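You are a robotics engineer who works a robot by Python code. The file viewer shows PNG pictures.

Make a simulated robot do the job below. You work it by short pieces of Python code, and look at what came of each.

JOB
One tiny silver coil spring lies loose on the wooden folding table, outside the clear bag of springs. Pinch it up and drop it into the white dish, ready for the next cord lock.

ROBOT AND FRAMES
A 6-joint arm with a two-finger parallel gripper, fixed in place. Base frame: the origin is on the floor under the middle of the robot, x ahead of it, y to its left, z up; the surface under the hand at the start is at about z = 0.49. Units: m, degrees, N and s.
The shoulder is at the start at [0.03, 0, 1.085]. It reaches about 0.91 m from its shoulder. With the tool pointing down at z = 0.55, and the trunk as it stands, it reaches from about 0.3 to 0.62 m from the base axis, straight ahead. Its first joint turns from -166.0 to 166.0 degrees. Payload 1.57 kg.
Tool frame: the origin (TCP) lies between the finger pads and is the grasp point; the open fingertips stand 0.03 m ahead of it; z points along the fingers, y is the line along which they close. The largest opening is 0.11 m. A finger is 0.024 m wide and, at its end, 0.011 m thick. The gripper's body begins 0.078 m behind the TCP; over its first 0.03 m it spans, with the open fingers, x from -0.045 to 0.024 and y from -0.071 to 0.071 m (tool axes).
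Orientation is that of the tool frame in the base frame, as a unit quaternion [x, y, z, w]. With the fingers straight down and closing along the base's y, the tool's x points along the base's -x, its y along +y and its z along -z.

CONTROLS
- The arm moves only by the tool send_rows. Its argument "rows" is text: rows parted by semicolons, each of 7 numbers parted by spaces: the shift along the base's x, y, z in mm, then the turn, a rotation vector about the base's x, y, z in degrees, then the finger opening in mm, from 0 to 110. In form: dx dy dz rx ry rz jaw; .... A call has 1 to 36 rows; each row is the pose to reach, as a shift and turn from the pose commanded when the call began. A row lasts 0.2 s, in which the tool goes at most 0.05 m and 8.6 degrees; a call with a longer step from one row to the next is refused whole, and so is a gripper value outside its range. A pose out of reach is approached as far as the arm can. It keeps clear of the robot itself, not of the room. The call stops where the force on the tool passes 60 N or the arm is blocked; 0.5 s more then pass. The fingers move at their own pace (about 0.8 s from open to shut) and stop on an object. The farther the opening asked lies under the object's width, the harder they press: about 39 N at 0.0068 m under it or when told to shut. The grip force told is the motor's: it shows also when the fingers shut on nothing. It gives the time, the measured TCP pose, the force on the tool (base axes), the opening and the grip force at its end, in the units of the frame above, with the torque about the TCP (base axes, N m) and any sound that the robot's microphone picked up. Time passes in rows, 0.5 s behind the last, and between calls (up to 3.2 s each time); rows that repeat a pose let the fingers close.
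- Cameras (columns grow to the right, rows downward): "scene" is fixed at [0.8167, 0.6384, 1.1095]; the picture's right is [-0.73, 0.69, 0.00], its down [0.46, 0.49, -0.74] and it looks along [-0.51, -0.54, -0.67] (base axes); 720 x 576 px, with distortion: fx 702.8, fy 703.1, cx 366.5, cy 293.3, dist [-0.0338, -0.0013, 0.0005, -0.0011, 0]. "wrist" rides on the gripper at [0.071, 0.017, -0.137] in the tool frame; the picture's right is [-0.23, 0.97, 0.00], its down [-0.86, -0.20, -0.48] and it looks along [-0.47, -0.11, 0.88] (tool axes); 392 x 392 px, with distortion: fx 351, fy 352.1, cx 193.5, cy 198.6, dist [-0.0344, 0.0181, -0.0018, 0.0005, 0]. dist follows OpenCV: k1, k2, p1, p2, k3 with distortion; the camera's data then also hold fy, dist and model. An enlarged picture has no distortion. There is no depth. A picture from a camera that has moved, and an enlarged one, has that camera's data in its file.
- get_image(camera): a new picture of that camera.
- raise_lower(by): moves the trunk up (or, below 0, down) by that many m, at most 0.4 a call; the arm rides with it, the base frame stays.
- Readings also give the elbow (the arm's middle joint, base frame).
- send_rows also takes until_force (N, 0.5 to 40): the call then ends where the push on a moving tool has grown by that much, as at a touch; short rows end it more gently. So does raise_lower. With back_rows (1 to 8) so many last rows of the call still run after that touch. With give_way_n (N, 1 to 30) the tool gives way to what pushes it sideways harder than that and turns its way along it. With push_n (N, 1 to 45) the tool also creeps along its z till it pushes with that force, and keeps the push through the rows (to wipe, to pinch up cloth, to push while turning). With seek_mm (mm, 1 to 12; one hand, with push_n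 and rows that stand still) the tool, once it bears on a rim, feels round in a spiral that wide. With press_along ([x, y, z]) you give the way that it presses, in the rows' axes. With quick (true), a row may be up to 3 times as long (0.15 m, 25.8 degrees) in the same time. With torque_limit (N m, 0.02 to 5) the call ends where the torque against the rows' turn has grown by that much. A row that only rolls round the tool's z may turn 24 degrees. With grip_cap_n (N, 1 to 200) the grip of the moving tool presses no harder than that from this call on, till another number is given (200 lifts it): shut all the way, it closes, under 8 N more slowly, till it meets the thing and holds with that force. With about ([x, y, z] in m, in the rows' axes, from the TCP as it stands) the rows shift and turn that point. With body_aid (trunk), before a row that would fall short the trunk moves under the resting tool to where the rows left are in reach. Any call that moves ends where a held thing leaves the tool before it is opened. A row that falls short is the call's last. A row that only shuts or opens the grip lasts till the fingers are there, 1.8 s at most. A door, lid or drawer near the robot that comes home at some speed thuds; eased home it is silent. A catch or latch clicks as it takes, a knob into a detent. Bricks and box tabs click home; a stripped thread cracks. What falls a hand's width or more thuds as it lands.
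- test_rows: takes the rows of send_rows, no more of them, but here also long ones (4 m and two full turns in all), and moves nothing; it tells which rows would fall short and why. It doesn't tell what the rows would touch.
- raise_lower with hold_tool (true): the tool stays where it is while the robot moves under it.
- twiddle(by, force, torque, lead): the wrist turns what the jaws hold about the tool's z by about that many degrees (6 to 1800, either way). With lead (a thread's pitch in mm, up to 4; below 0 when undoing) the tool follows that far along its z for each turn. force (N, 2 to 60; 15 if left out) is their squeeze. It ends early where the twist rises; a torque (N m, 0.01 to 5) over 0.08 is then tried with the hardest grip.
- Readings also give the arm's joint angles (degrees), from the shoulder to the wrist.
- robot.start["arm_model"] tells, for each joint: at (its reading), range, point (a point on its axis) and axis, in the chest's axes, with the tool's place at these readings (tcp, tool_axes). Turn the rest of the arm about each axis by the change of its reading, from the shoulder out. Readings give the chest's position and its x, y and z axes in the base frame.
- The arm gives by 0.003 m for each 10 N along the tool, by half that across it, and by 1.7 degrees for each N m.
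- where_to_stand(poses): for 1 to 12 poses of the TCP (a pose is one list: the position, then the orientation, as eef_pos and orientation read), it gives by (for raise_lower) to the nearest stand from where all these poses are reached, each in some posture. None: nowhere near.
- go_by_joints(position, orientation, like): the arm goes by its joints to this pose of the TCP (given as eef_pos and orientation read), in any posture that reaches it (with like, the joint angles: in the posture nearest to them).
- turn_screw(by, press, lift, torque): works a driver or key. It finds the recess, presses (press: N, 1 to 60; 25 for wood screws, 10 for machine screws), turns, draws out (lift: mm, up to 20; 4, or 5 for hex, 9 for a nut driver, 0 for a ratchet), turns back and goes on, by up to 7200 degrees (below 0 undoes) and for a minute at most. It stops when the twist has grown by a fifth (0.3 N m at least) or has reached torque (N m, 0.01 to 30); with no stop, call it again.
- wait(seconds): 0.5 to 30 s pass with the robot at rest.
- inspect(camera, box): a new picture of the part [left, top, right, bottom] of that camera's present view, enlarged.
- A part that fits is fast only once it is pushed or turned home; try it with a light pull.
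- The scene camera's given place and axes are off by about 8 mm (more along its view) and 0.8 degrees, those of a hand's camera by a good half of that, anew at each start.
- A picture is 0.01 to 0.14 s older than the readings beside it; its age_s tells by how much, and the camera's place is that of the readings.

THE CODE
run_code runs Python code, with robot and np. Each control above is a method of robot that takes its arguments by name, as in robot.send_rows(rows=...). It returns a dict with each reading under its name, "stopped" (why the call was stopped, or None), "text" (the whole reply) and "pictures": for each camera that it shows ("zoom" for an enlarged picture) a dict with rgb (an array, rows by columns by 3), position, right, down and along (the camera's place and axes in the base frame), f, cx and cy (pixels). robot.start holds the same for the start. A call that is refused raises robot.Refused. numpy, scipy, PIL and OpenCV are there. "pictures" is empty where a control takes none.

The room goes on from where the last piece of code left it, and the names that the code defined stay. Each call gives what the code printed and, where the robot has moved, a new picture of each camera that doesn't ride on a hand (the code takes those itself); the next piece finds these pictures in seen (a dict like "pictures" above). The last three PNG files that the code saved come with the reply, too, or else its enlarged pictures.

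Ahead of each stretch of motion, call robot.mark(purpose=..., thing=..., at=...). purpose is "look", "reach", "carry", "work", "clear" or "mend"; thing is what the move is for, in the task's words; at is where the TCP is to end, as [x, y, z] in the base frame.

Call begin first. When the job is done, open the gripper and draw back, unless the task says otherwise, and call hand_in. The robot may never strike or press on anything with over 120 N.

Request:
begin()

```text
The code runs in /workdir/runs/start0.
clock: 0.0
eef_pos: [0.4438, 0.1518, 0.7821]
orientation: [0.0, 1.0, 0.0, 0.0]
wrist_force: [0.3, -0.6, 0.0]
torque: [-0.02, 0.03, 0.03]
gripper_width: 0.1099
gripper_force: 0.0
joint angles: [-20.0, 46.3, 0.0, 108.4, -7.4, 29.3, 12.6]
elbow: [0.2873, 0.0963, 1.2954]
trunk travel left (down, up): [-0.078, 0.512]
chest position: [-0.0005, -0.0001, 1.086]
chest axes: [[1.0, 0.0002, 0.0], [-0.0002, 1.0, 0.0], [0.0, 0.0, 1.0]]
at 0 s; pictures: scene
```

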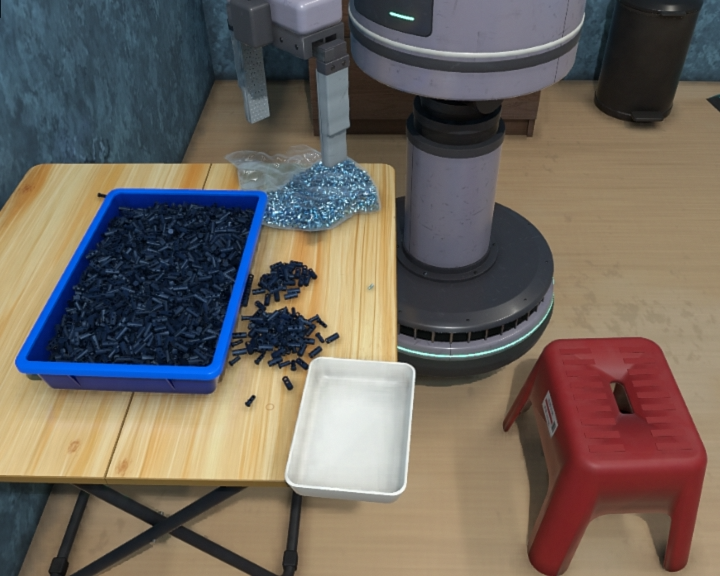

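```python
from PIL import Image
print({k:v for k,v in robot.start.items() if k not in('pictures','text')})
def save(p,name,scale=1):
    im=Image.fromarray(p['rgb'])
    if scale!=1: im=im.resize((im.width*scale,im.height*scale),Image.BICUBIC)
    im.save(name)
def info(p): print({k:v for k,v in p.items() if k!='rgb'}, p['rgb'].shape)
r=robot.inspect(camera='scene',box=[311,240,431,336]); z1=r['pictures']['zoom']; save(z1,'a.png'); info(z1)
r=robot.inspect(camera='scene',box=[200,200,440,440]); z2=r['pictures']['zoom']; save(z2,'b.png'); info(z2)
r=robot.get_image(camera='wrist'); w0=r['pictures']['wrist']; save(w0,'c.png',2); info(w0)
```

```text
{'stopped': None, 'clock': 0.0, 'eef_pos': [0.4438, 0.1518, 0.7821], 'orientation': [0.0, 1.0, 0.0, 0.0], 'wrist_force': [0.3, -0.6, 0.0], 'torque': [-0.02, 0.03, 0.03], 'gripper_width': 0.1099, 'gripper_force': 0.0, 'joint angles': [-20.0, 46.3, 0.0, 108.4, -7.4, 29.3, 12.6], 'elbow': [0.2873, 0.0963, 1.2954], 'trunk travel left (down, up)': [-0.078, 0.512], 'chest position': [-0.0005, -0.0001, 1.086], 'chest axes': [[1.0, 0.0002, 0.0], [-0.0002, 1.0, 0.0], [0.0, 0.0, 1.0]], 'arm_model': {'at': [-20.0, 46.28, 0.0, 108.44, -7.44, 29.28, 12.55], 'range': [[-164.0, 164.0], [-84.0, 118.0], [0.0, 0.0], [2.0, 147.0], [-164.0, 164.0], [-164.0, 164.0], [-172.0, 172.0]], 'point': [[0.03, 0.0, -0.1619], [0.03, 0.0, 0.0], [0.0999, 0.0255, 0.0712], [0.2868, 0.0935, 0.2108], [0.3585, 0.1196, 0.1347], [0.445, 0.151, -0.0601], [0.445, 0.151, -0.1301]], 'axis': [[0.0, 0.0, -1.0], [-0.3421, 0.9397, 0.0], [0.0, 0.0, 0.0], [-0.3421, 0.9397, 0.0], [0.4013, 0.1461, -0.9042], [-0.1883, 0.8452, -0.5002], [0.0, 0.0, -1.0]], 'slides': [False, False, False, False, False, False, False], 'tcp': [0.445, 0.151, -0.3031], 'tool_axes': [[-1.0, -0.0001, 0.0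], [-0.0001, 1.0, 0.0], [0.0, 0.0, -1.0]]}}
{'position': array([0.8167, 0.6384, 1.1095]), 'right': array([-0.7262,  0.6875,  0.    ]), 'down': array([ 0.4615,  0.4875, -0.7411]), 'along': array([-0.5095, -0.5382, -0.6713]), 'f': 4214.5, 'cx': 332.6, 'cy': 321.0, 'age_s': 0.114} (579, 720, 3)
{'position': array([0.8167, 0.6384, 1.1095]), 'right': array([-0.7262,  0.6875,  0.    ]), 'down': array([ 0.4615,  0.4875, -0.7411]), 'along': array([-0.5095, -0.5382, -0.6713]), 'f': 1691.0, 'cx': 471.9, 'cy': 224.7, 'age_s': 0.114} (579, 720, 3)
{'position': array([0.3736, 0.1682, 0.9174]), 'right': array([ 2.264e-01,  9.740e-01, -1.000e-04]), 'down': array([ 0.8551, -0.1986,  0.4789]), 'along': array([ 0.4665, -0.1086, -0.8779]), 'f': 351.0, 'cx': 193.5, 'cy': 198.6, 'fy': 352.1, 'dist': array([-0.0344,  0.0181, -0.0018,  0.0005,  0.    ]), 'model': 'radial', 'age_s': 0.114} (392, 392, 3)
at 0 s; pictures: a.png, b.png, c.png
```

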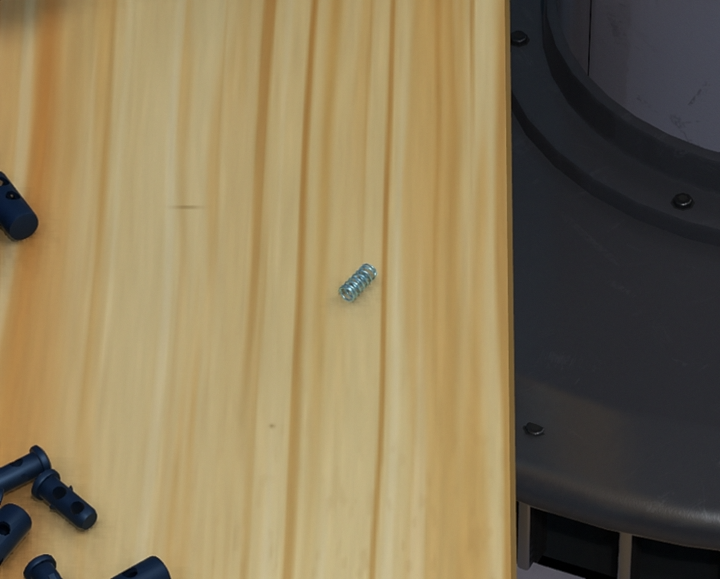

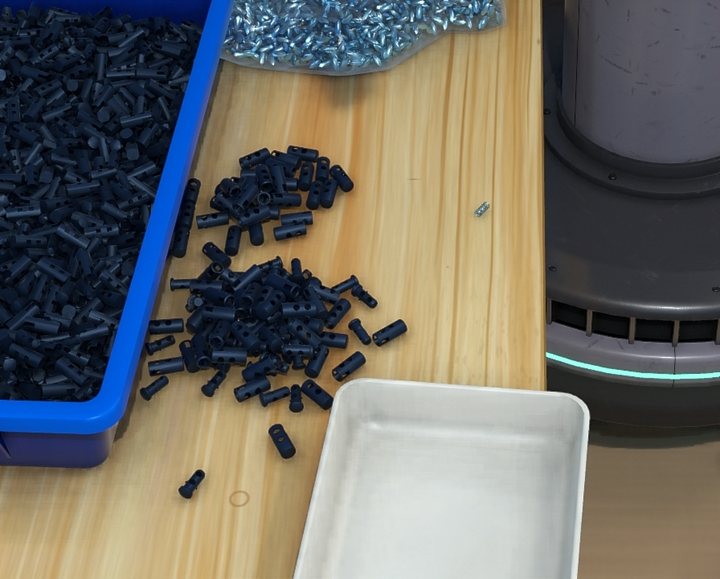

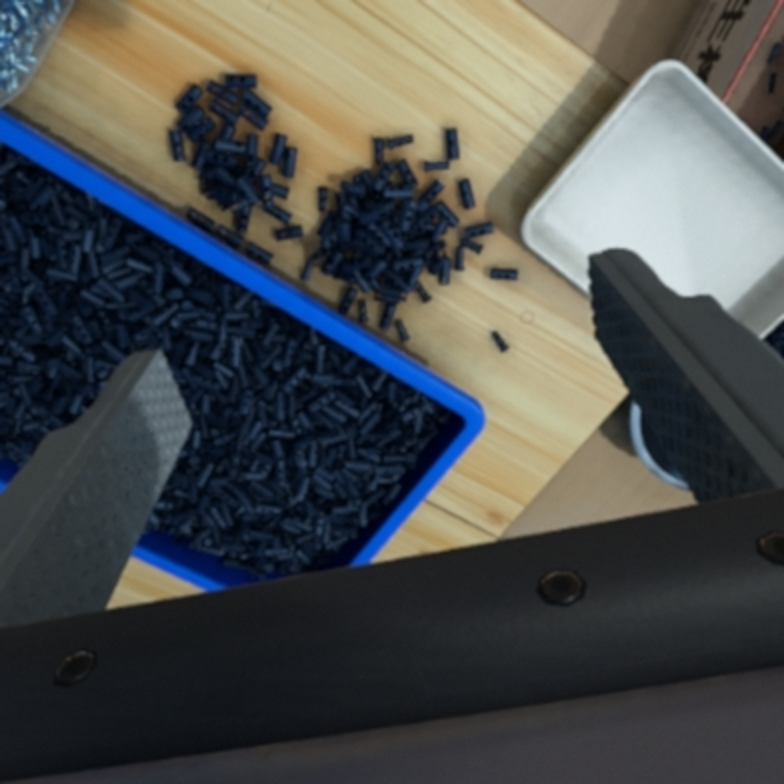

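```python
import cv2
def ray(p,u,v):
    if 'dist' in p and p['dist'] is not None:
        K=np.array([[p['f'],0,p['cx']],[0,p.get('fy',p['f']),p['cy']],[0,0,1.]])
        x,y=cv2.undistortPoints(np.array([[[u,v]]],float),K,np.array(p['dist'],float))[0,0]
    else:
        x=(u-p['cx'])/p['f']; y=(v-p['cy'])/p['f']
    d=np.array(p['along'])+x*np.array(p['right'])+y*np.array(p['down'])
    return np.array(p['position'],float),d/np.linalg.norm(d)
def onz(p,u,v,z):
    o,d=ray(p,u,v); return o+d*(z-o[2])/d[2]
def tri(*rs):
    A=np.zeros((3,3));b=np.zeros(3)
    for o,d in rs:
        M=np.eye(3)-np.outer(d,d);A+=M;b+=M@o
    X=np.linalg.solve(A,b)
    return X,[np.linalg.norm(np.cross(X-o,d)) for o,d in rs]
def proj(p,X):
    q=np.array(X)-p['position']; x=q@p['right']/(q@p['along']); y=q@p['down']/(q@p['along'])
    if 'dist' in p:
        k1,k2,p1,p2,k3=p['dist']; r2=x*x+y*y; s=1+k1*r2+k2*r2*r2
        x,y=x*s+2*p1*x*y+p2*(r2+2*x*x), y*s+p1*(r2+2*y*y)+2*p2*x*y
    return np.array([p['cx']+p['f']*x,p['cy']+p.get('fy',p['f'])*y])
np.set_printoptions(precision=4,suppress=True)
r=robot.inspect(camera='wrist',box=[190,50,320,180]); wz=r['pictures']['zoom']; save(wz,'a.png'); info(wz)
r=robot.inspect(camera='scene',box=[230,310,350,430]); sz=r['pictures']['zoom']; save(sz,'b.png'); info(sz)
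print(tri(ray(z2,239,498),ray(w0,527/2,317/2)))
print(tri(ray(z2,192,484),ray(w0,500/2,341/2)))
print(tri(ray(z2,282,441),ray(w0,504/2,273/2)))
for z in (0.47,0.48,0.49): print(onz(z1,358,282,z),onz(z1,346,295,z),onz(z1,370,270,z))
```

```text
{'position': array([0.3736, 0.1682, 0.9174]), 'right': array([ 0.2264,  0.974 , -0.0001]), 'down': array([ 0.8551, -0.1986,  0.4789]), 'along': array([ 0.4665, -0.1086, -0.8779]), 'f': 1050.6, 'cx': 10.6, 'cy': 446.8, 'age_s': 0.114} (392, 392, 3)
{'position': array([0.8167, 0.6384, 1.1095]), 'right': array([-0.7262,  0.6875,  0.    ]), 'down': array([ 0.4615,  0.4875, -0.7411]), 'along': array([-0.5095, -0.5382, -0.6713]), 'f': 3382.0, 'cx': 728.6, 'cy': -80.3, 'age_s': 0.114} (579, 720, 3)
(array([0.559 , 0.2152, 0.5031]), [np.float64(0.0017509744493056662), np.float64(0.0017509744493058516)])
(array([0.5705, 0.1958, 0.5054]), [np.float64(0.0018281064819949343), np.float64(0.0018281064819948435)])
(array([0.5256, 0.2049, 0.507 ]), [np.float64(0.0017238197792731693), np.float64(0.0017238197792730158)])
[0.318 0.12  0.47 ] [0.3231 0.1214 0.47  ] [0.3131 0.1189 0.47  ]
[0.3258 0.1282 0.48  ] [0.3308 0.1295 0.48  ] [0.321  0.1271 0.48  ]
[0.3336 0.1363 0.49  ] [0.3385 0.1376 0.49  ] [0.3289 0.1352 0.49  ]
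at 0 s; pictures: a.png, b.png
```

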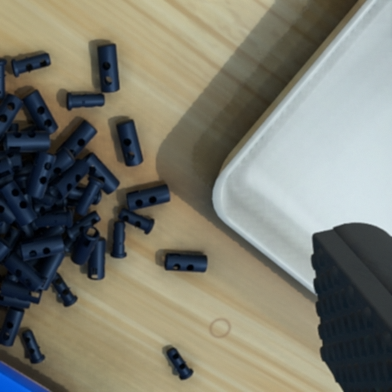

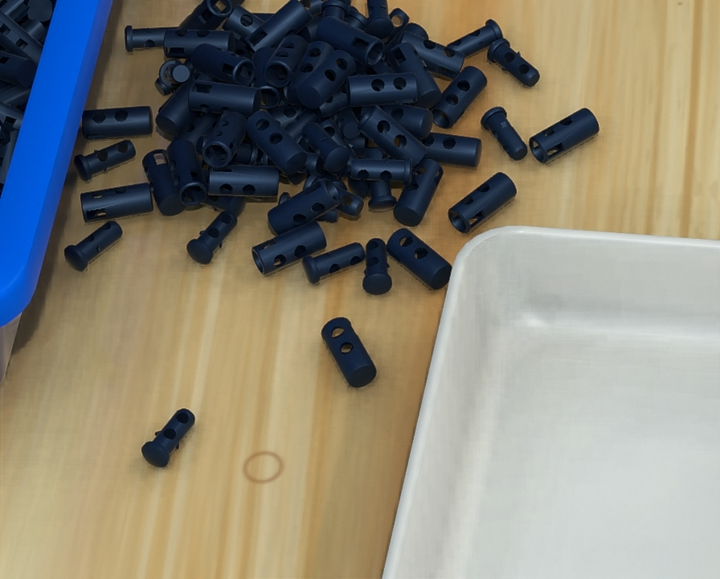

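```python
s0=robot.start['pictures']['scene']; info(s0)
print('rim corners',tri(ray(sz,474,238),ray(wz,215,197)), tri(ray(z2,583,398),ray(w0,668/2,61/2)))
for uv in [(313,359),(413,364),(403,496),(287,486),(352,426)]: print(uv,onz(s0,*uv,0.54))
print('tray',[onz(s0,*uv,0.56) for uv in [(266,193),(220,376)]])
print('bag',[onz(s0,*uv,0.50) for uv in [(378,210),(320,230)]])
print('edge',[onz(s0,*uv,0.495) for uv in [(395,200),(397,340)]])
def rows_to(d,rot,j0,j1,n,jfrac=1.0):
    R=[]
    for i in range(1,n+1):
        t=i/n; s=t*t*(3-2*t)
        tj=min(1,t/jfrac)
        R.append(list(np.array(d)*1000*s)+list(np.array(rot)*s)+[j0+(j1-j0)*tj])
    return R
def txt(R): return '; '.join(' '.join('%.2f'%v for v in r) for r in R)
cur=np.array(robot.start['eef_pos'])
T=np.array([0.338,0.141,0.585])
R=rows_to(T-cur,[0,0,14],110,30,10)
print(robot.test_rows(rows=txt(R+[list((np.array([0.338,0.141,0.52])-cur)*1000)+[0,0,14,30]]))['text'])
```

```text
{'position': array([0.8167, 0.6384, 1.1095]), 'right': array([-0.7262,  0.6875,  0.    ]), 'down': array([ 0.4615,  0.4875, -0.7411]), 'along': array([-0.5095, -0.5382, -0.6713]), 'f': 702.8, 'cx': 366.5, 'cy': 293.3, 'fy': 703.1, 'dist': array([-0.0338, -0.0013,  0.0005, -0.0011,  0.    ]), 'model': 'radial', 'age_s': 0.114} (576, 720, 3)
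rim corners (array([0.4947, 0.2164, 0.5321]), [np.float64(0.002347788331918001), np.float64(0.0023477883319180503)]) (array([0.4246, 0.2986, 0.5357]), [np.float64(0.0006740482930868362), np.float64(0.0006740482930868646)])
(313, 359) [0.5006 0.2193 0.54  ]
(413, 364) [0.4264 0.2997 0.54  ]
(403, 496) [0.5504 0.406  0.54  ]
(287, 486) [0.6211 0.3245 0.54  ]
(352, 426) [0.5308 0.3153 0.54  ]
tray [array([ 0.3585, -0.0479,  0.56  ]), array([0.5968, 0.1862, 0.56  ])]
bag [array([0.2148, 0.0275, 0.5   ]), array([0.3096, 0.0057, 0.5   ])]
edge [array([0.1728, 0.0216, 0.495 ]), array([0.3814, 0.2325, 0.495 ])]
every row is in reach
at 0 s; pictures: scene
```

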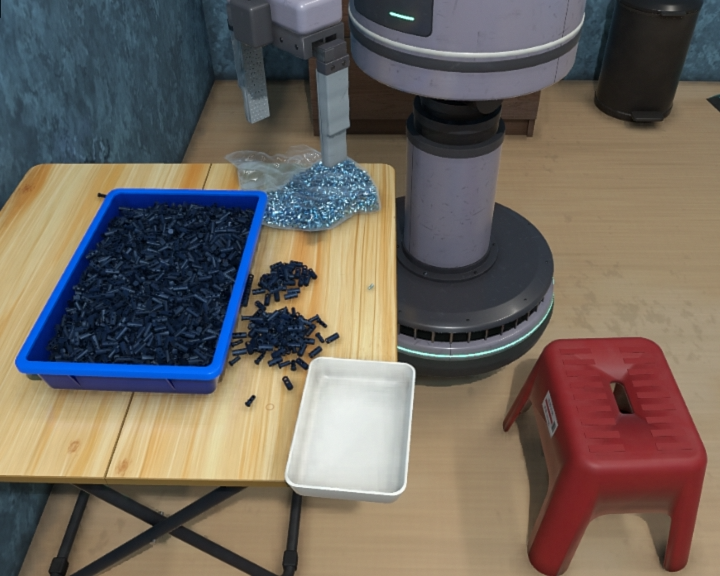

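```python
robot.mark(purpose='reach',thing='loose silver coil spring',at=[0.338,0.141,0.525])
R=rows_to(T-cur,[0,0,14],110,24,10)
r=robot.send_rows(rows=txt(R)); print(r['text']); cmd=T.copy()
w1=robot.get_image(camera='wrist')['pictures']['wrist']; save(w1,'a.png',2); info(w1)
print(proj(w1,[0.338,0.141,0.495]))
```

```text
clock: 2.4
eef_pos: [0.3403, 0.1407, 0.5844]
orientation: [-0.123, 0.992, 0.0, -0.001]
wrist_force: [-0.6, 0.1, -0.3]
torque: [0.0, 0.0, 0.0]
gripper_width: 0.0242
gripper_force: 0.1
joint angles: [-24.3, 73.7, 0.0, 112.7, 1.5, -7.3, 12.4]
elbow: [0.3392, 0.137, 1.1457]
joints allow a turn about the tool's z of: [160.0, -190.0]
trunk travel left (down, up): [-0.078, 0.512]
chest position: [-0.0005, -0.0, 1.086]
chest axes: [[1.0, 0.0, 0.0], [0.0, 1.0, -0.0001], [0.0, 0.0001, 1.0]]
{'position': array([0.2667, 0.1408, 0.7209]), 'right': array([-0.0165,  0.9999, -0.0015]), 'down': array([0.879 , 0.0152, 0.4766]), 'along': array([ 0.4766,  0.0065, -0.8792]), 'f': 351.0, 'cx': 193.5, 'cy': 198.6, 'fy': 352.1, 'dist': array([-0.0344,  0.0181, -0.0018,  0.0005,  0.    ]), 'model': 'radial', 'age_s': 0.105} (392, 392, 3)
[192.5449 130.5121]
at 2 s; pictures: scene, a.png
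```

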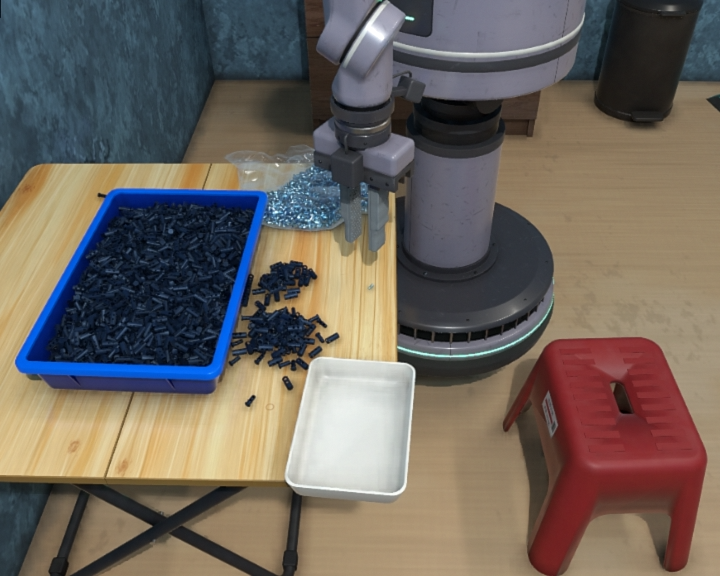

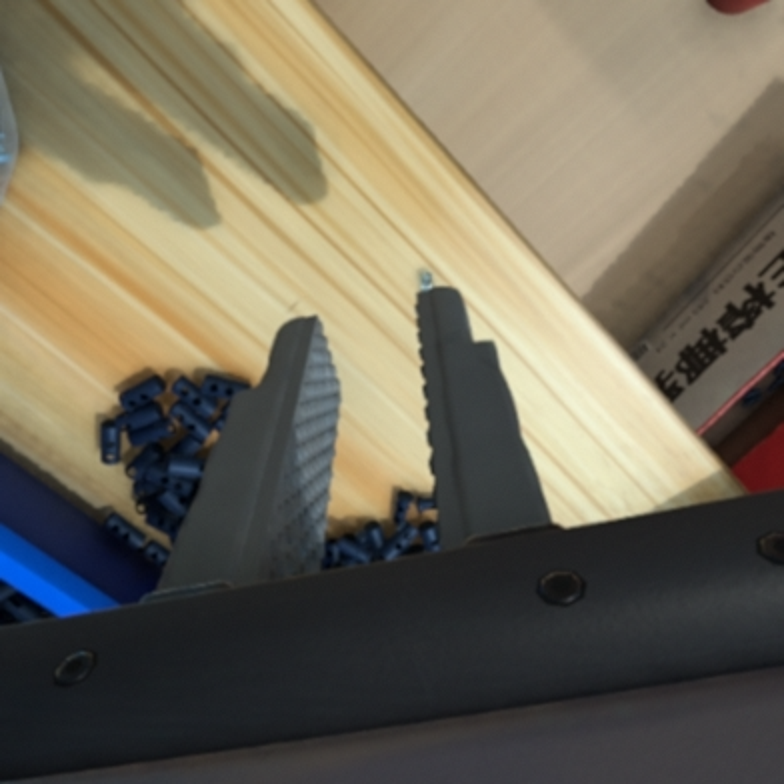

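```python
r=robot.inspect(camera='wrist',box=[180,110,246,176]); wz1=r['pictures']['zoom']; save(wz1,'a.png',2); info(wz1); print(r['text'])
r=robot.inspect(camera='wrist',box=[120,110,260,250]); wz1b=r['pictures']['zoom']; save(wz1b,'b.png',2); info(wz1b)
r=robot.inspect(camera='scene',box=[305,205,425,301]); sz1=r['pictures']['zoom']; save(sz1,'c.png'); info(sz1)
```

```text
{'position': array([0.2667, 0.1408, 0.7209]), 'right': array([-0.0165,  0.9999, -0.0015]), 'down': array([0.879 , 0.0152, 0.4766]), 'along': array([ 0.4766,  0.0065, -0.8792]), 'f': 2082.8, 'cx': 80.1, 'cy': 525.2, 'age_s': 0.105} (392, 392, 3)
5.93 times; it has an f, cx and cy of its own
{'position': array([0.2667, 0.1408, 0.7209]), 'right': array([-0.0165,  0.9999, -0.0015]), 'down': array([0.879 , 0.0152, 0.4766]), 'along': array([ 0.4766,  0.0065, -0.8792]), 'f': 979.9, 'cx': 205.9, 'cy': 247.6, 'age_s': 0.105} (392, 392, 3)
{'position': array([0.8167, 0.6384, 1.1095]), 'right': array([-0.7262,  0.6875,  0.    ]), 'down': array([ 0.4615,  0.4875, -0.7411]), 'along': array([-0.5095, -0.5382, -0.6713]), 'f': 4211.6, 'cx': 368.6, 'cy': 530.9, 'age_s': 0.105} (579, 720, 3)
at 2 s; pictures: a.png, b.png, c.png
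```

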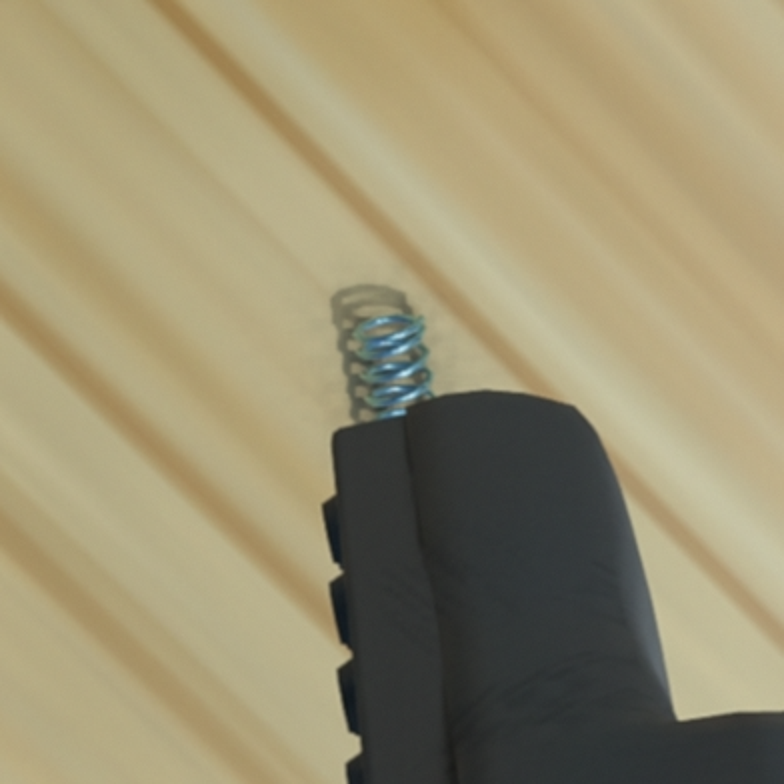

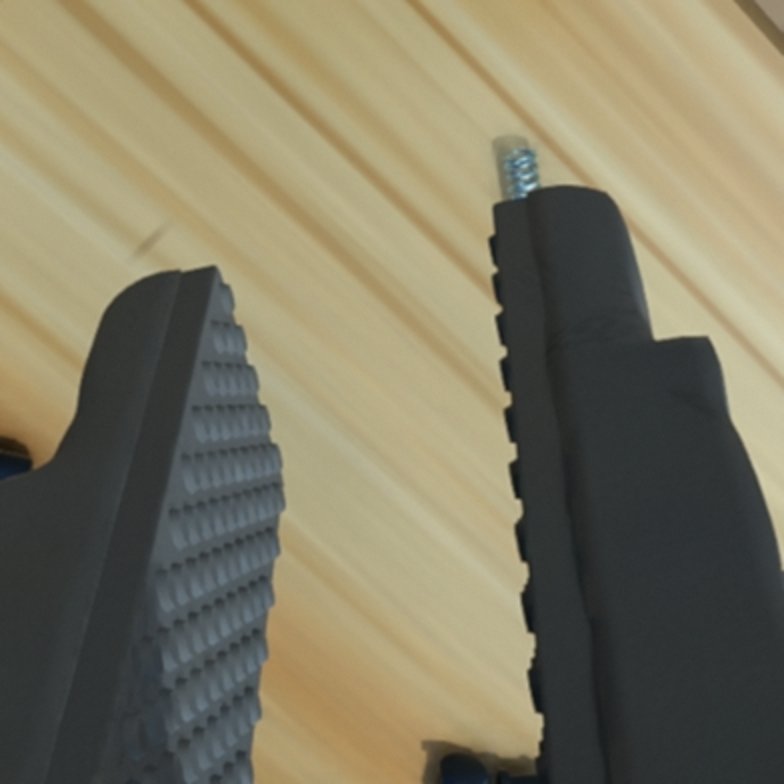

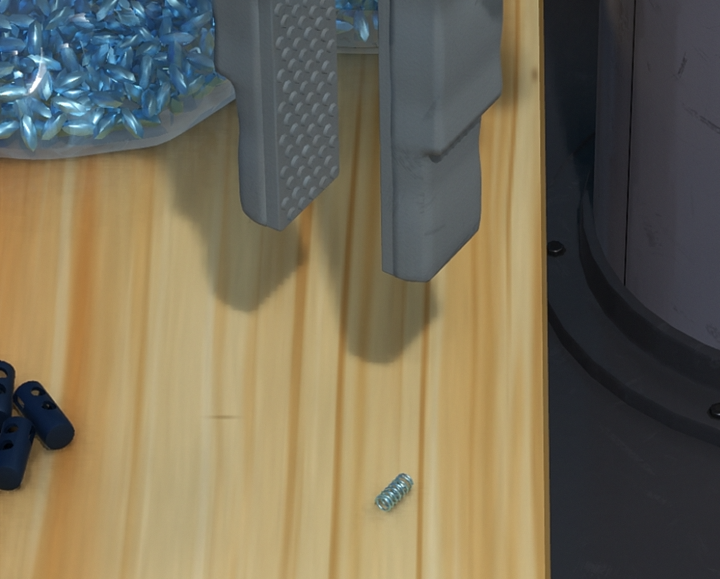

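```python
from scipy.spatial.transform import Rotation as Ro
print('spring end',tri(ray(wz1,388/2,333/2),ray(z1,370,270)))
print('mark',tri(ray(wz1b,150/2,241/2),ray(sz1,221,416)))
r=robot.get_image(camera='scene'); print(r['text'])
P1=np.array([0.3403,0.1407,0.5844]); Q1=Ro.from_quat([-0.123,0.992,0,-0.001])
print('cam',P1+Q1.apply([0.071,0.017,-0.137]))
for sx in (1,-1):
  for sy in (-1,1):
    X=P1+Q1.apply([0.012*sx,0.0121*sy,0.03])
    print(sx,sy,X,proj(wz1b,X)*2,proj(sz1,X))
```

```text
spring end (array([0.3408, 0.1516, 0.5069]), [np.float64(0.002920193249218722), np.float64(0.0029201932492187482)])
mark (array([0.3535, 0.1075, 0.5039]), [np.float64(0.004211329078596169), np.float64(0.004211329078596145)])
taken
cam [0.2676 0.1399 0.7215]
1 -1 [0.3316 0.126  0.5544] [239.3544 245.6971] [368.8531 237.8972]
1 1 [0.3256 0.1495 0.5544] [501.3215 187.5761] [465.9564 276.112 ]
-1 -1 [0.3548 0.1319 0.5544] [306.5692 474.0379] [307.2978 298.1176]
-1 1 [0.3489 0.1554 0.5544] [553.7412 422.6966] [405.391 337.655]
at 2 s; pictures: none, as the robot has not moved
```

```python
def shifted(p,dpos):
    q=dict(p); q['position']=np.array(p['position'])+dpos; return q
tipmid=P1+Q1.apply([0.0115,0,0.03])
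o,d=ray(wz1b,356.5/2,235/2); e=(tipmid-o)-d*((tipmid-o)@d); print('wrist shift',e); ew=Q1.inv().apply(e)
tipmid2=P1+Q1.apply([-0.0115,0,0.03])
o,d=ray(sz1,331,250.5); es=(tipmid2-o)-d*((tipmid2-o)@d); print('scene shift',es)
print('spring end',tri(ray(shifted(wz1,e),388/2,333/2),ray(shifted(z1,es),370,270)))
print('mark',tri(ray(shifted(wz1b,e),150/2,241/2),ray(shifted(sz1,es),221,416)))
for z in (0.488,0.492,0.496):
    a=onz(shifted(z1,es),346,295,z);b=onz(shifted(z1,es),370,270,z)
    print(z,(a+b)/2,np.degrees(np.arctan2(*(a-b)[[1,0]])),np.linalg.norm(a-b), onz(shifted(wz1,e),388/2,333/2,z), onz(shifted(wz1,e),398/2,400/2,z))
```

```text
wrist shift [-0.0011  0.0013 -0.0005]
scene shift [ 0.0018  0.0099 -0.0108]
spring end (array([0.342 , 0.1562, 0.4933]), [np.float64(0.00037916707895080257), np.float64(0.0003791670789507894)])
mark (array([0.3547, 0.1106, 0.4906]), [np.float64(8.288965532215957e-05), np.float64(8.288965532218265e-05)])
0.488 [0.3424 0.1534 0.488 ] 13.848176969272684 0.00974992861004128 [0.344  0.1562 0.488 ] [0.3481 0.157  0.488 ]
0.492 [0.3455 0.1566 0.492 ] 13.848176969272593 0.009686070679484878 [0.3427 0.156  0.492 ] [0.3467 0.1567 0.492 ]
0.496 [0.3486 0.1599 0.496 ] 13.848176969272984 0.009622212748928381 [0.3413 0.1557 0.496 ] [0.3452 0.1565 0.496 ]
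at 2 s; pictures: none, as the robot has not moved
```

```python
robot.mark(purpose='reach',thing='loose silver coil spring',at=[0.3467,0.1572,0.521])
T=np.array([0.3458,0.1572,0.532])
R=rows_to(T-cmd,[0,0,0],24,18,5)
r=robot.send_rows(rows=txt(R)); print(r['text']); cmd=T.copy(); r2=r
r=robot.inspect(camera='wrist',box=[145,120,225,200]); wz2=r['pictures']['zoom']; save(wz2,'a.png',2); info(wz2)
r=robot.inspect(camera='scene',box=[311,230,431,326]); sz2=r['pictures']['zoom']; save(sz2,'b.png'); info(sz2)
```

```text
clock: 3.9
eef_pos: [0.3463, 0.1563, 0.5332]
orientation: [-0.122, 0.993, 0.002, -0.001]
wrist_force: [0.4, 0.5, 0.7]
torque: [0.01, -0.02, -0.03]
gripper_width: 0.0179
gripper_force: 0.1
joint angles: [-26.2, 82.3, 0.0, 102.9, -0.4, -6.2, 15.7]
elbow: [0.3351, 0.1508, 1.0933]
joints allow a turn about the tool's z of: [160.0, -190.0]
trunk travel left (down, up): [-0.078, 0.512]
chest position: [-0.0005, -0.0001, 1.086]
chest axes: [[1.0, 0.0, 0.0], [0.0, 1.0, 0.0], [0.0, 0.0, 1.0]]
{'position': array([0.2727, 0.156 , 0.6676]), 'right': array([-0.0163,  0.9999,  0.0029]), 'down': array([0.8783, 0.0129, 0.4779]), 'along': array([ 0.4778,  0.0104, -0.8784]), 'f': 1718.4, 'cx': 237.7, 'cy': 384.4, 'age_s': 0.126} (392, 392, 3)
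{'position': array([0.8167, 0.6384, 1.1095]), 'right': array([-0.7262,  0.6875,  0.    ]), 'down': array([ 0.4615,  0.4875, -0.7411]), 'along': array([-0.5095, -0.5382, -0.6713]), 'f': 4214.5, 'cx': 332.6, 'cy': 381.2, 'age_s': 0.126} (579, 720, 3)
at 4 s; pictures: scene, a.png, b.png
```

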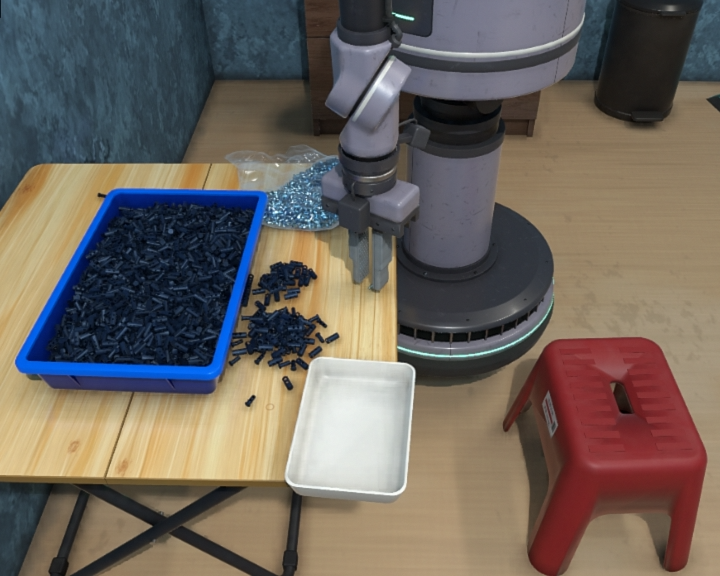

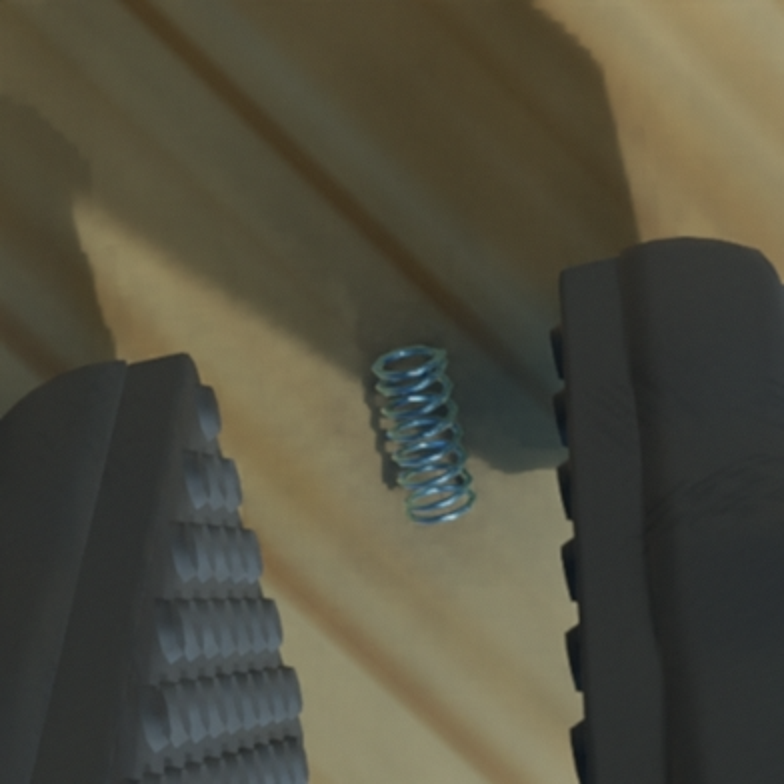

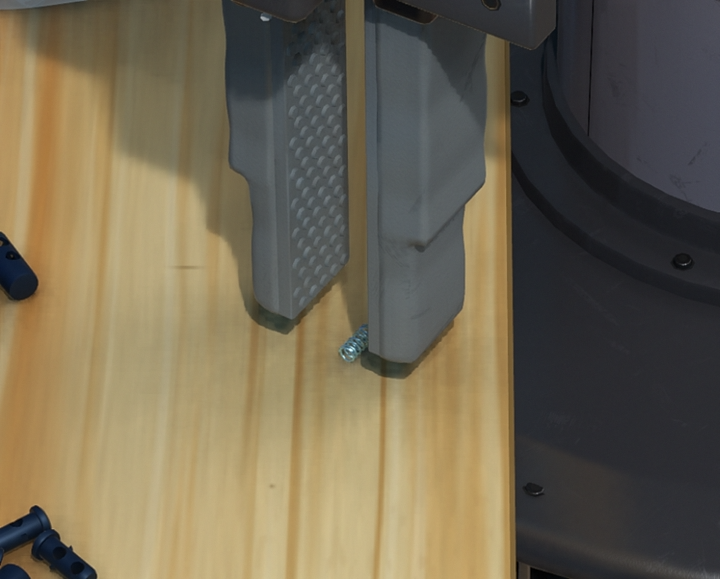

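```python
P2=np.array(r2['eef_pos']);Q2=Ro.from_quat(r2['orientation'])
t=P2+Q2.apply([0.0115,0,0.03]); o,d=ray(wz2,(190+561)/4,(353+271)/4); e2=(t-o)-d*((t-o)@d)
t=P2+Q2.apply([-0.0115,0,0.03]); o,d=ray(sz2,(292+369)/2,(319+350)/2); es2=(t-o)-d*((t-o)@d)
print(e2,es2)
A=tri(ray(shifted(wz2,e2),409/2,364/2),ray(shifted(z1,es2),370,270));B=tri(ray(shifted(wz2,e2),441/2,506/2),ray(shifted(z1,es2),346,295))
print(A,B); C=(A[0]+B[0])/2; print(C,Q2.inv().apply(C-P2))
a=onz(shifted(wz2,e2),409/2,364/2,C[2]);b=onz(shifted(wz2,e2),441/2,506/2,C[2]);print(np.degrees(np.arctan2(*(b-a)[[1,0]])),Q2.inv().apply((a+b)/2-P2))
```

```text
[-0.0006  0.0012 -0.0003] [ 0.0029  0.0097 -0.0103]
(array([0.342 , 0.1553, 0.4926]), [np.float64(0.00010567619189816719), np.float64(0.00010567619189812557)]) (array([0.3508, 0.1571, 0.4919]), [np.float64(3.500932738538296e-05), np.float64(3.500932738540133e-05)])
[0.3464 0.1562 0.4923] [-0.0002 -0.0003  0.0409]
12.318672655862436 [-0.0002 -0.0004  0.0409]
at 4 s; pictures: none, as the robot has not moved
```

```python
robot.mark(purpose='reach',thing='loose silver coil spring',at=[0.3464,0.1562,0.5205])
zs=[-3,-6.5,-9,-10.7,-11.7,-12.4,-13,-13.6,-14.2,-14.8,-15.4]
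r=robot.send_rows(rows=txt([[0,0,z,0,0,0,18] for z in zs]),until_force=2.0); print(r['text']); r3=r
r=robot.inspect(camera='wrist',box=[145,120,225,200]); wz3=r['pictures']['zoom']; save(wz3,'a.png',2); info(wz3)
r=robot.inspect(camera='scene',box=[311,230,431,326]); sz3=r['pictures']['zoom']; save(sz3,'b.png'); info(sz3)
```

```text
clock: 5.9
eef_pos: [0.3465, 0.156, 0.5203]
orientation: [-0.122, 0.993, 0.002, 0.0]
wrist_force: [0.1, -0.2, -0.1]
torque: [-0.04, 0.0, 0.03]
gripper_width: 0.0179
gripper_force: 0.1
joint angles: [-26.1, 84.4, 0.0, 100.8, -0.4, -6.2, 15.6]
elbow: [0.3397, 0.1541, 1.0846]
joints allow a turn about the tool's z of: [160.0, -190.0]
trunk travel left (down, up): [-0.078, 0.512]
chest position: [-0.0005, -0.0001, 1.086]
chest axes: [[1.0, 0.0, 0.0], [0.0, 1.0, 0.0], [0.0, 0.0, 1.0]]
stopped in row 8: the force on the tool changed by as much as was asked; the commanded pose now lies on the row's line, as far along as the tool got
{'position': array([0.2738, 0.1552, 0.6564]), 'right': array([-0.0149,  0.9999,  0.0036]), 'down': array([0.8778, 0.0114, 0.4788]), 'along': array([ 0.4788,  0.0103, -0.8778]), 'f': 1718.4, 'cx': 237.7, 'cy': 384.4, 'age_s': 0.122} (392, 392, 3)
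{'position': array([0.8167, 0.6384, 1.1095]), 'right': array([-0.7262,  0.6875,  0.    ]), 'down': array([ 0.4615,  0.4875, -0.7411]), 'along': array([-0.5095, -0.5382, -0.6713]), 'f': 4214.5, 'cx': 332.6, 'cy': 381.2, 'age_s': 0.122} (579, 720, 3)
at 6 s; pictures: scene, a.png, b.png
```

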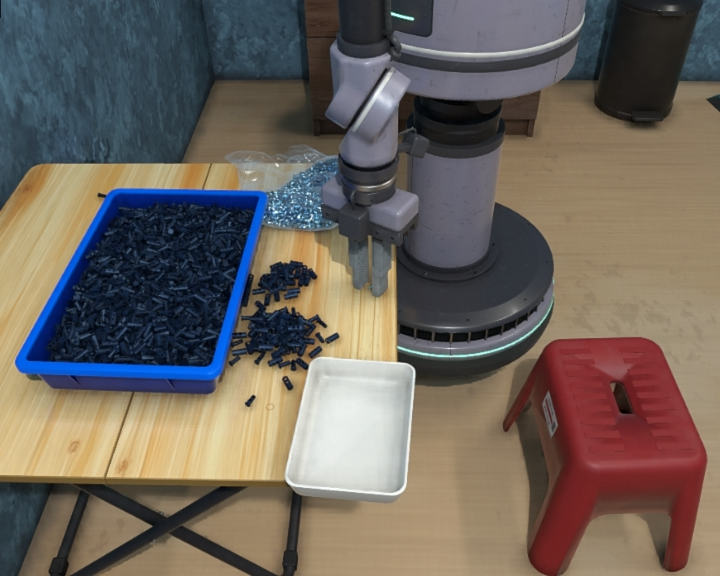

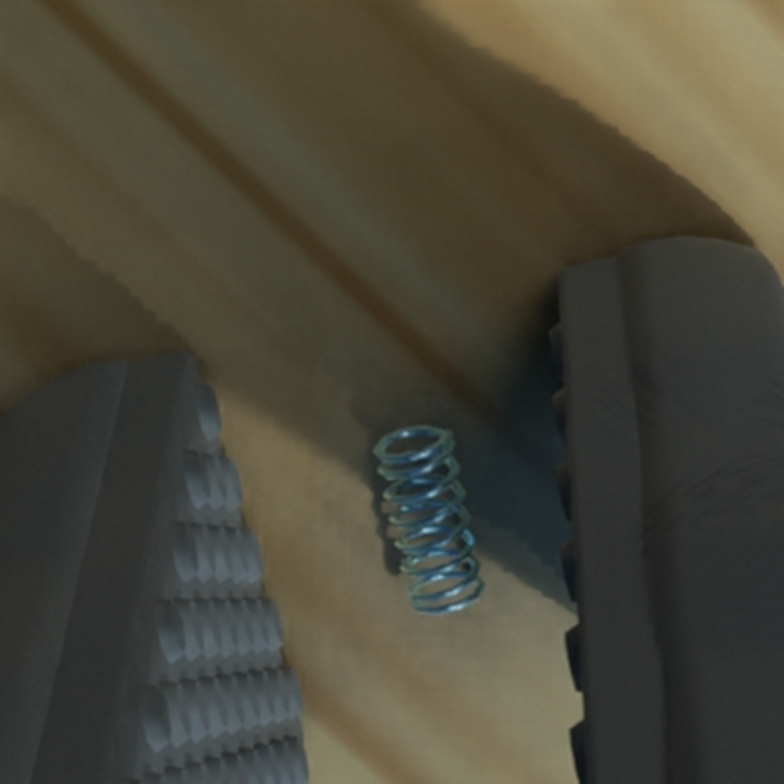

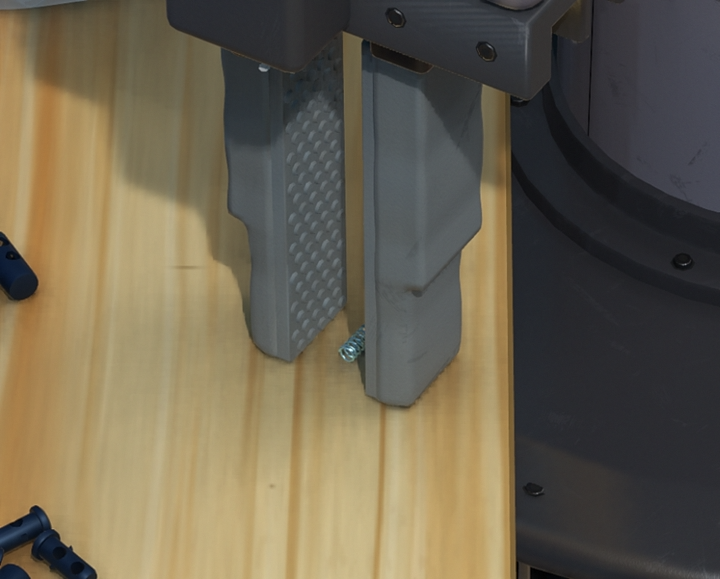

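```python
robot.mark(purpose='reach',thing='loose silver coil spring',at=[0.3465,0.156,0.5203])
r=robot.send_rows(rows='0 0 0 0 0 0 0',grip_cap_n=6); print(r['text']); r4=r
r=robot.inspect(camera='wrist',box=[145,120,225,200]); wz4=r['pictures']['zoom']; save(wz4,'a.png',2)
r=robot.inspect(camera='scene',box=[311,230,431,326]); sz4=r['pictures']['zoom']; save(sz4,'b.png')
sc=shifted(s0,es2)
print('rim corners',tri(ray(shifted(sz,es2),474,238),ray(shifted(wz,e2),215,197)), tri(ray(shifted(z2,es2),583,398),ray(shifted(w0,e2),668/2,61/2)))
cs=[onz(sc,*uv,0.525) for uv in [(313,359),(413,364),(403,496),(287,486)]]; print(cs,np.mean(cs,0))
```

```text
clock: 7.3
eef_pos: [0.3465, 0.156, 0.5203]
orientation: [-0.122, 0.993, 0.002, 0.0]
wrist_force: [0.1, -1.0, 0.5]
mean force: [-0.15, 0.07, -0.05]
torque: [-0.02, -0.03, -0.01]
gripper_width: 0.0029
gripper_force: 12.7
joint angles: [-26.1, 84.4, 0.0, 100.8, -0.4, -6.2, 15.6]
elbow: [0.3397, 0.1541, 1.0846]
joints allow a turn about the tool's z of: [160.0, -190.0]
trunk travel left (down, up): [-0.078, 0.512]
chest position: [-0.0005, -0.0001, 1.086]
chest axes: [[1.0, 0.0, 0.0], [0.0, 1.0, 0.0], [0.0, 0.0, 1.0]]
rim corners (array([0.4967, 0.221 , 0.5175]), [np.float64(4.3467747447015315e-05), np.float64(4.3467747447040624e-05)]) (array([0.4253, 0.3053, 0.5211]), [np.float64(0.00016141692093321473), np.float64(0.00016141692093314526)])
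[array([0.5009, 0.2256, 0.525 ]), array([0.4261, 0.3066, 0.525 ]), array([0.5512, 0.4138, 0.525 ]), array([0.6224, 0.3317, 0.525 ])] [0.5252 0.3194 0.525 ]
at 7 s; pictures: scene, a.png, b.png
```

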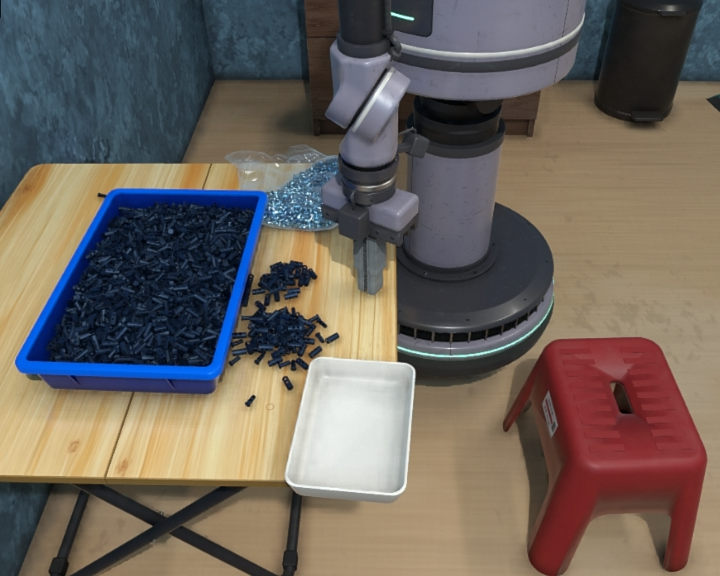

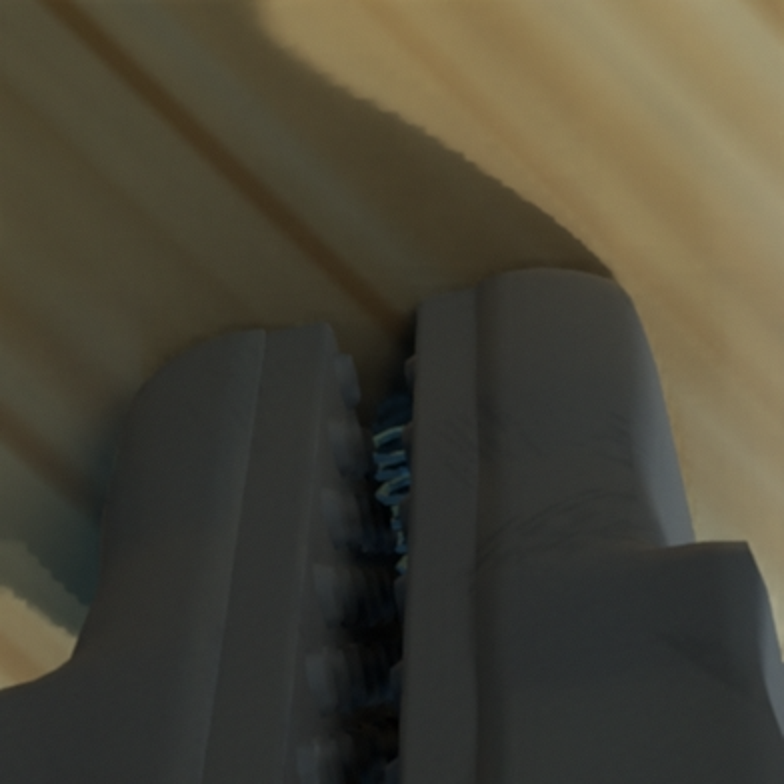

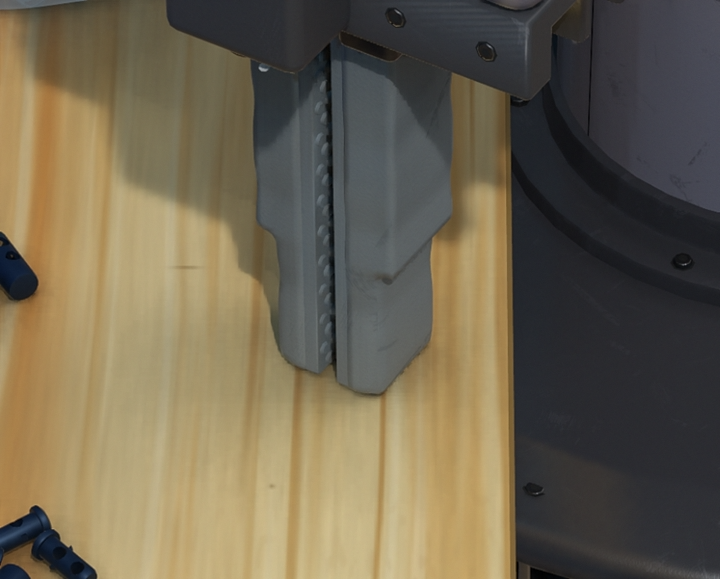

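```python
P=np.array(r4['eef_pos']); G=np.array([0.511,0.302,0.535])
n=16; R=[]
ss=lambda t:(lambda u:u*u*(3-2*u))(min(1,max(0,t)))
for i in range(1,n+1):
    t=i/n
    xy=(G-P)[:2]*ss((t-0.10)/0.72)
    z=(0.585-P[2])*ss(t/0.38)+(G[2]-0.585)*ss((t-0.62)/0.38)
    R.append([xy[0]*1000,xy[1]*1000,z*1000,0,0,0,0])
    q=P+np.array([*xy,z]); print(q,'in from rim %.3f'%((q[:2]-[0.461,0.263])@[0.76,0.65]),'tip z %.3f'%(q[2]-0.03))
tt=robot.test_rows(rows=txt(R))['text']; print(tt)
if 'every row is in reach' in tt:
    robot.mark(purpose='carry',thing='silver coil spring to the white dish',at=G.tolist())
    r=robot.send_rows(rows=txt(R)); print(r['text']); r5=r
    w5=robot.get_image(camera='wrist')['pictures']['wrist']; save(w5,'a.png',2)
    r=robot.inspect(camera='wrist',box=[145,120,225,200]); save(r['pictures']['zoom'],'b.png',2)
    r=robot.inspect(camera='scene',box=[220,260,480,510]); save(r['pictures']['zoom'],'c.png')
```

```text
[0.3465 0.156  0.525 ] in from rim -0.157 tip z 0.495
[0.3471 0.1565 0.5367] in from rim -0.156 tip z 0.507
[0.3532 0.1619 0.552 ] in from rim -0.148 tip z 0.522
[0.3649 0.1724 0.5675] in from rim -0.132 tip z 0.537
[0.381  0.1866 0.5796] in from rim -0.110 tip z 0.550
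[0.4002 0.2036 0.585 ] in from rim -0.085 tip z 0.555
[0.421  0.2222 0.585 ] in from rim -0.057 tip z 0.555
[0.4424 0.2411 0.585 ] in from rim -0.028 tip z 0.555
[0.4629 0.2593 0.585 ] in from rim -0.001 tip z 0.555
[0.4813 0.2757 0.585 ] in from rim 0.024 tip z 0.555
[0.4963 0.289  0.5808] in from rim 0.044 tip z 0.551
[0.5066 0.2981 0.5714] in from rim 0.058 tip z 0.541
[0.5109 0.302  0.5595] in from rim 0.063 tip z 0.530
[0.511  0.302  0.5477] in from rim 0.063 tip z 0.518
[0.511  0.302  0.5386] in from rim 0.063 tip z 0.509
[0.511 0.302 0.535] in from rim 0.063 tip z 0.505
every row is in reach
clock: 10.9
eef_pos: [0.5125, 0.3027, 0.5348]
orientation: [-0.123, 0.992, 0.0, -0.001]
wrist_force: [-0.2, -0.1, 0.1]
torque: [-0.02, -0.04, 0.01]
gripper_width: 0.003
gripper_force: 9.0
joint angles: [-32.1, 99.5, 0.0, 39.5, -12.5, 47.8, 5.6]
elbow: [0.3114, 0.1784, 0.9937]
joints allow a turn about the tool's z of: [160.0, -170.0]
trunk travel left (down, up): [-0.078, 0.512]
chest position: [-0.0005, -0.0001, 1.086]
chest axes: [[1.0, 0.0, 0.0], [0.0, 1.0, 0.0], [0.0, 0.0, 1.0]]
at 11 s; pictures: scene, a.png, b.png, c.png
```

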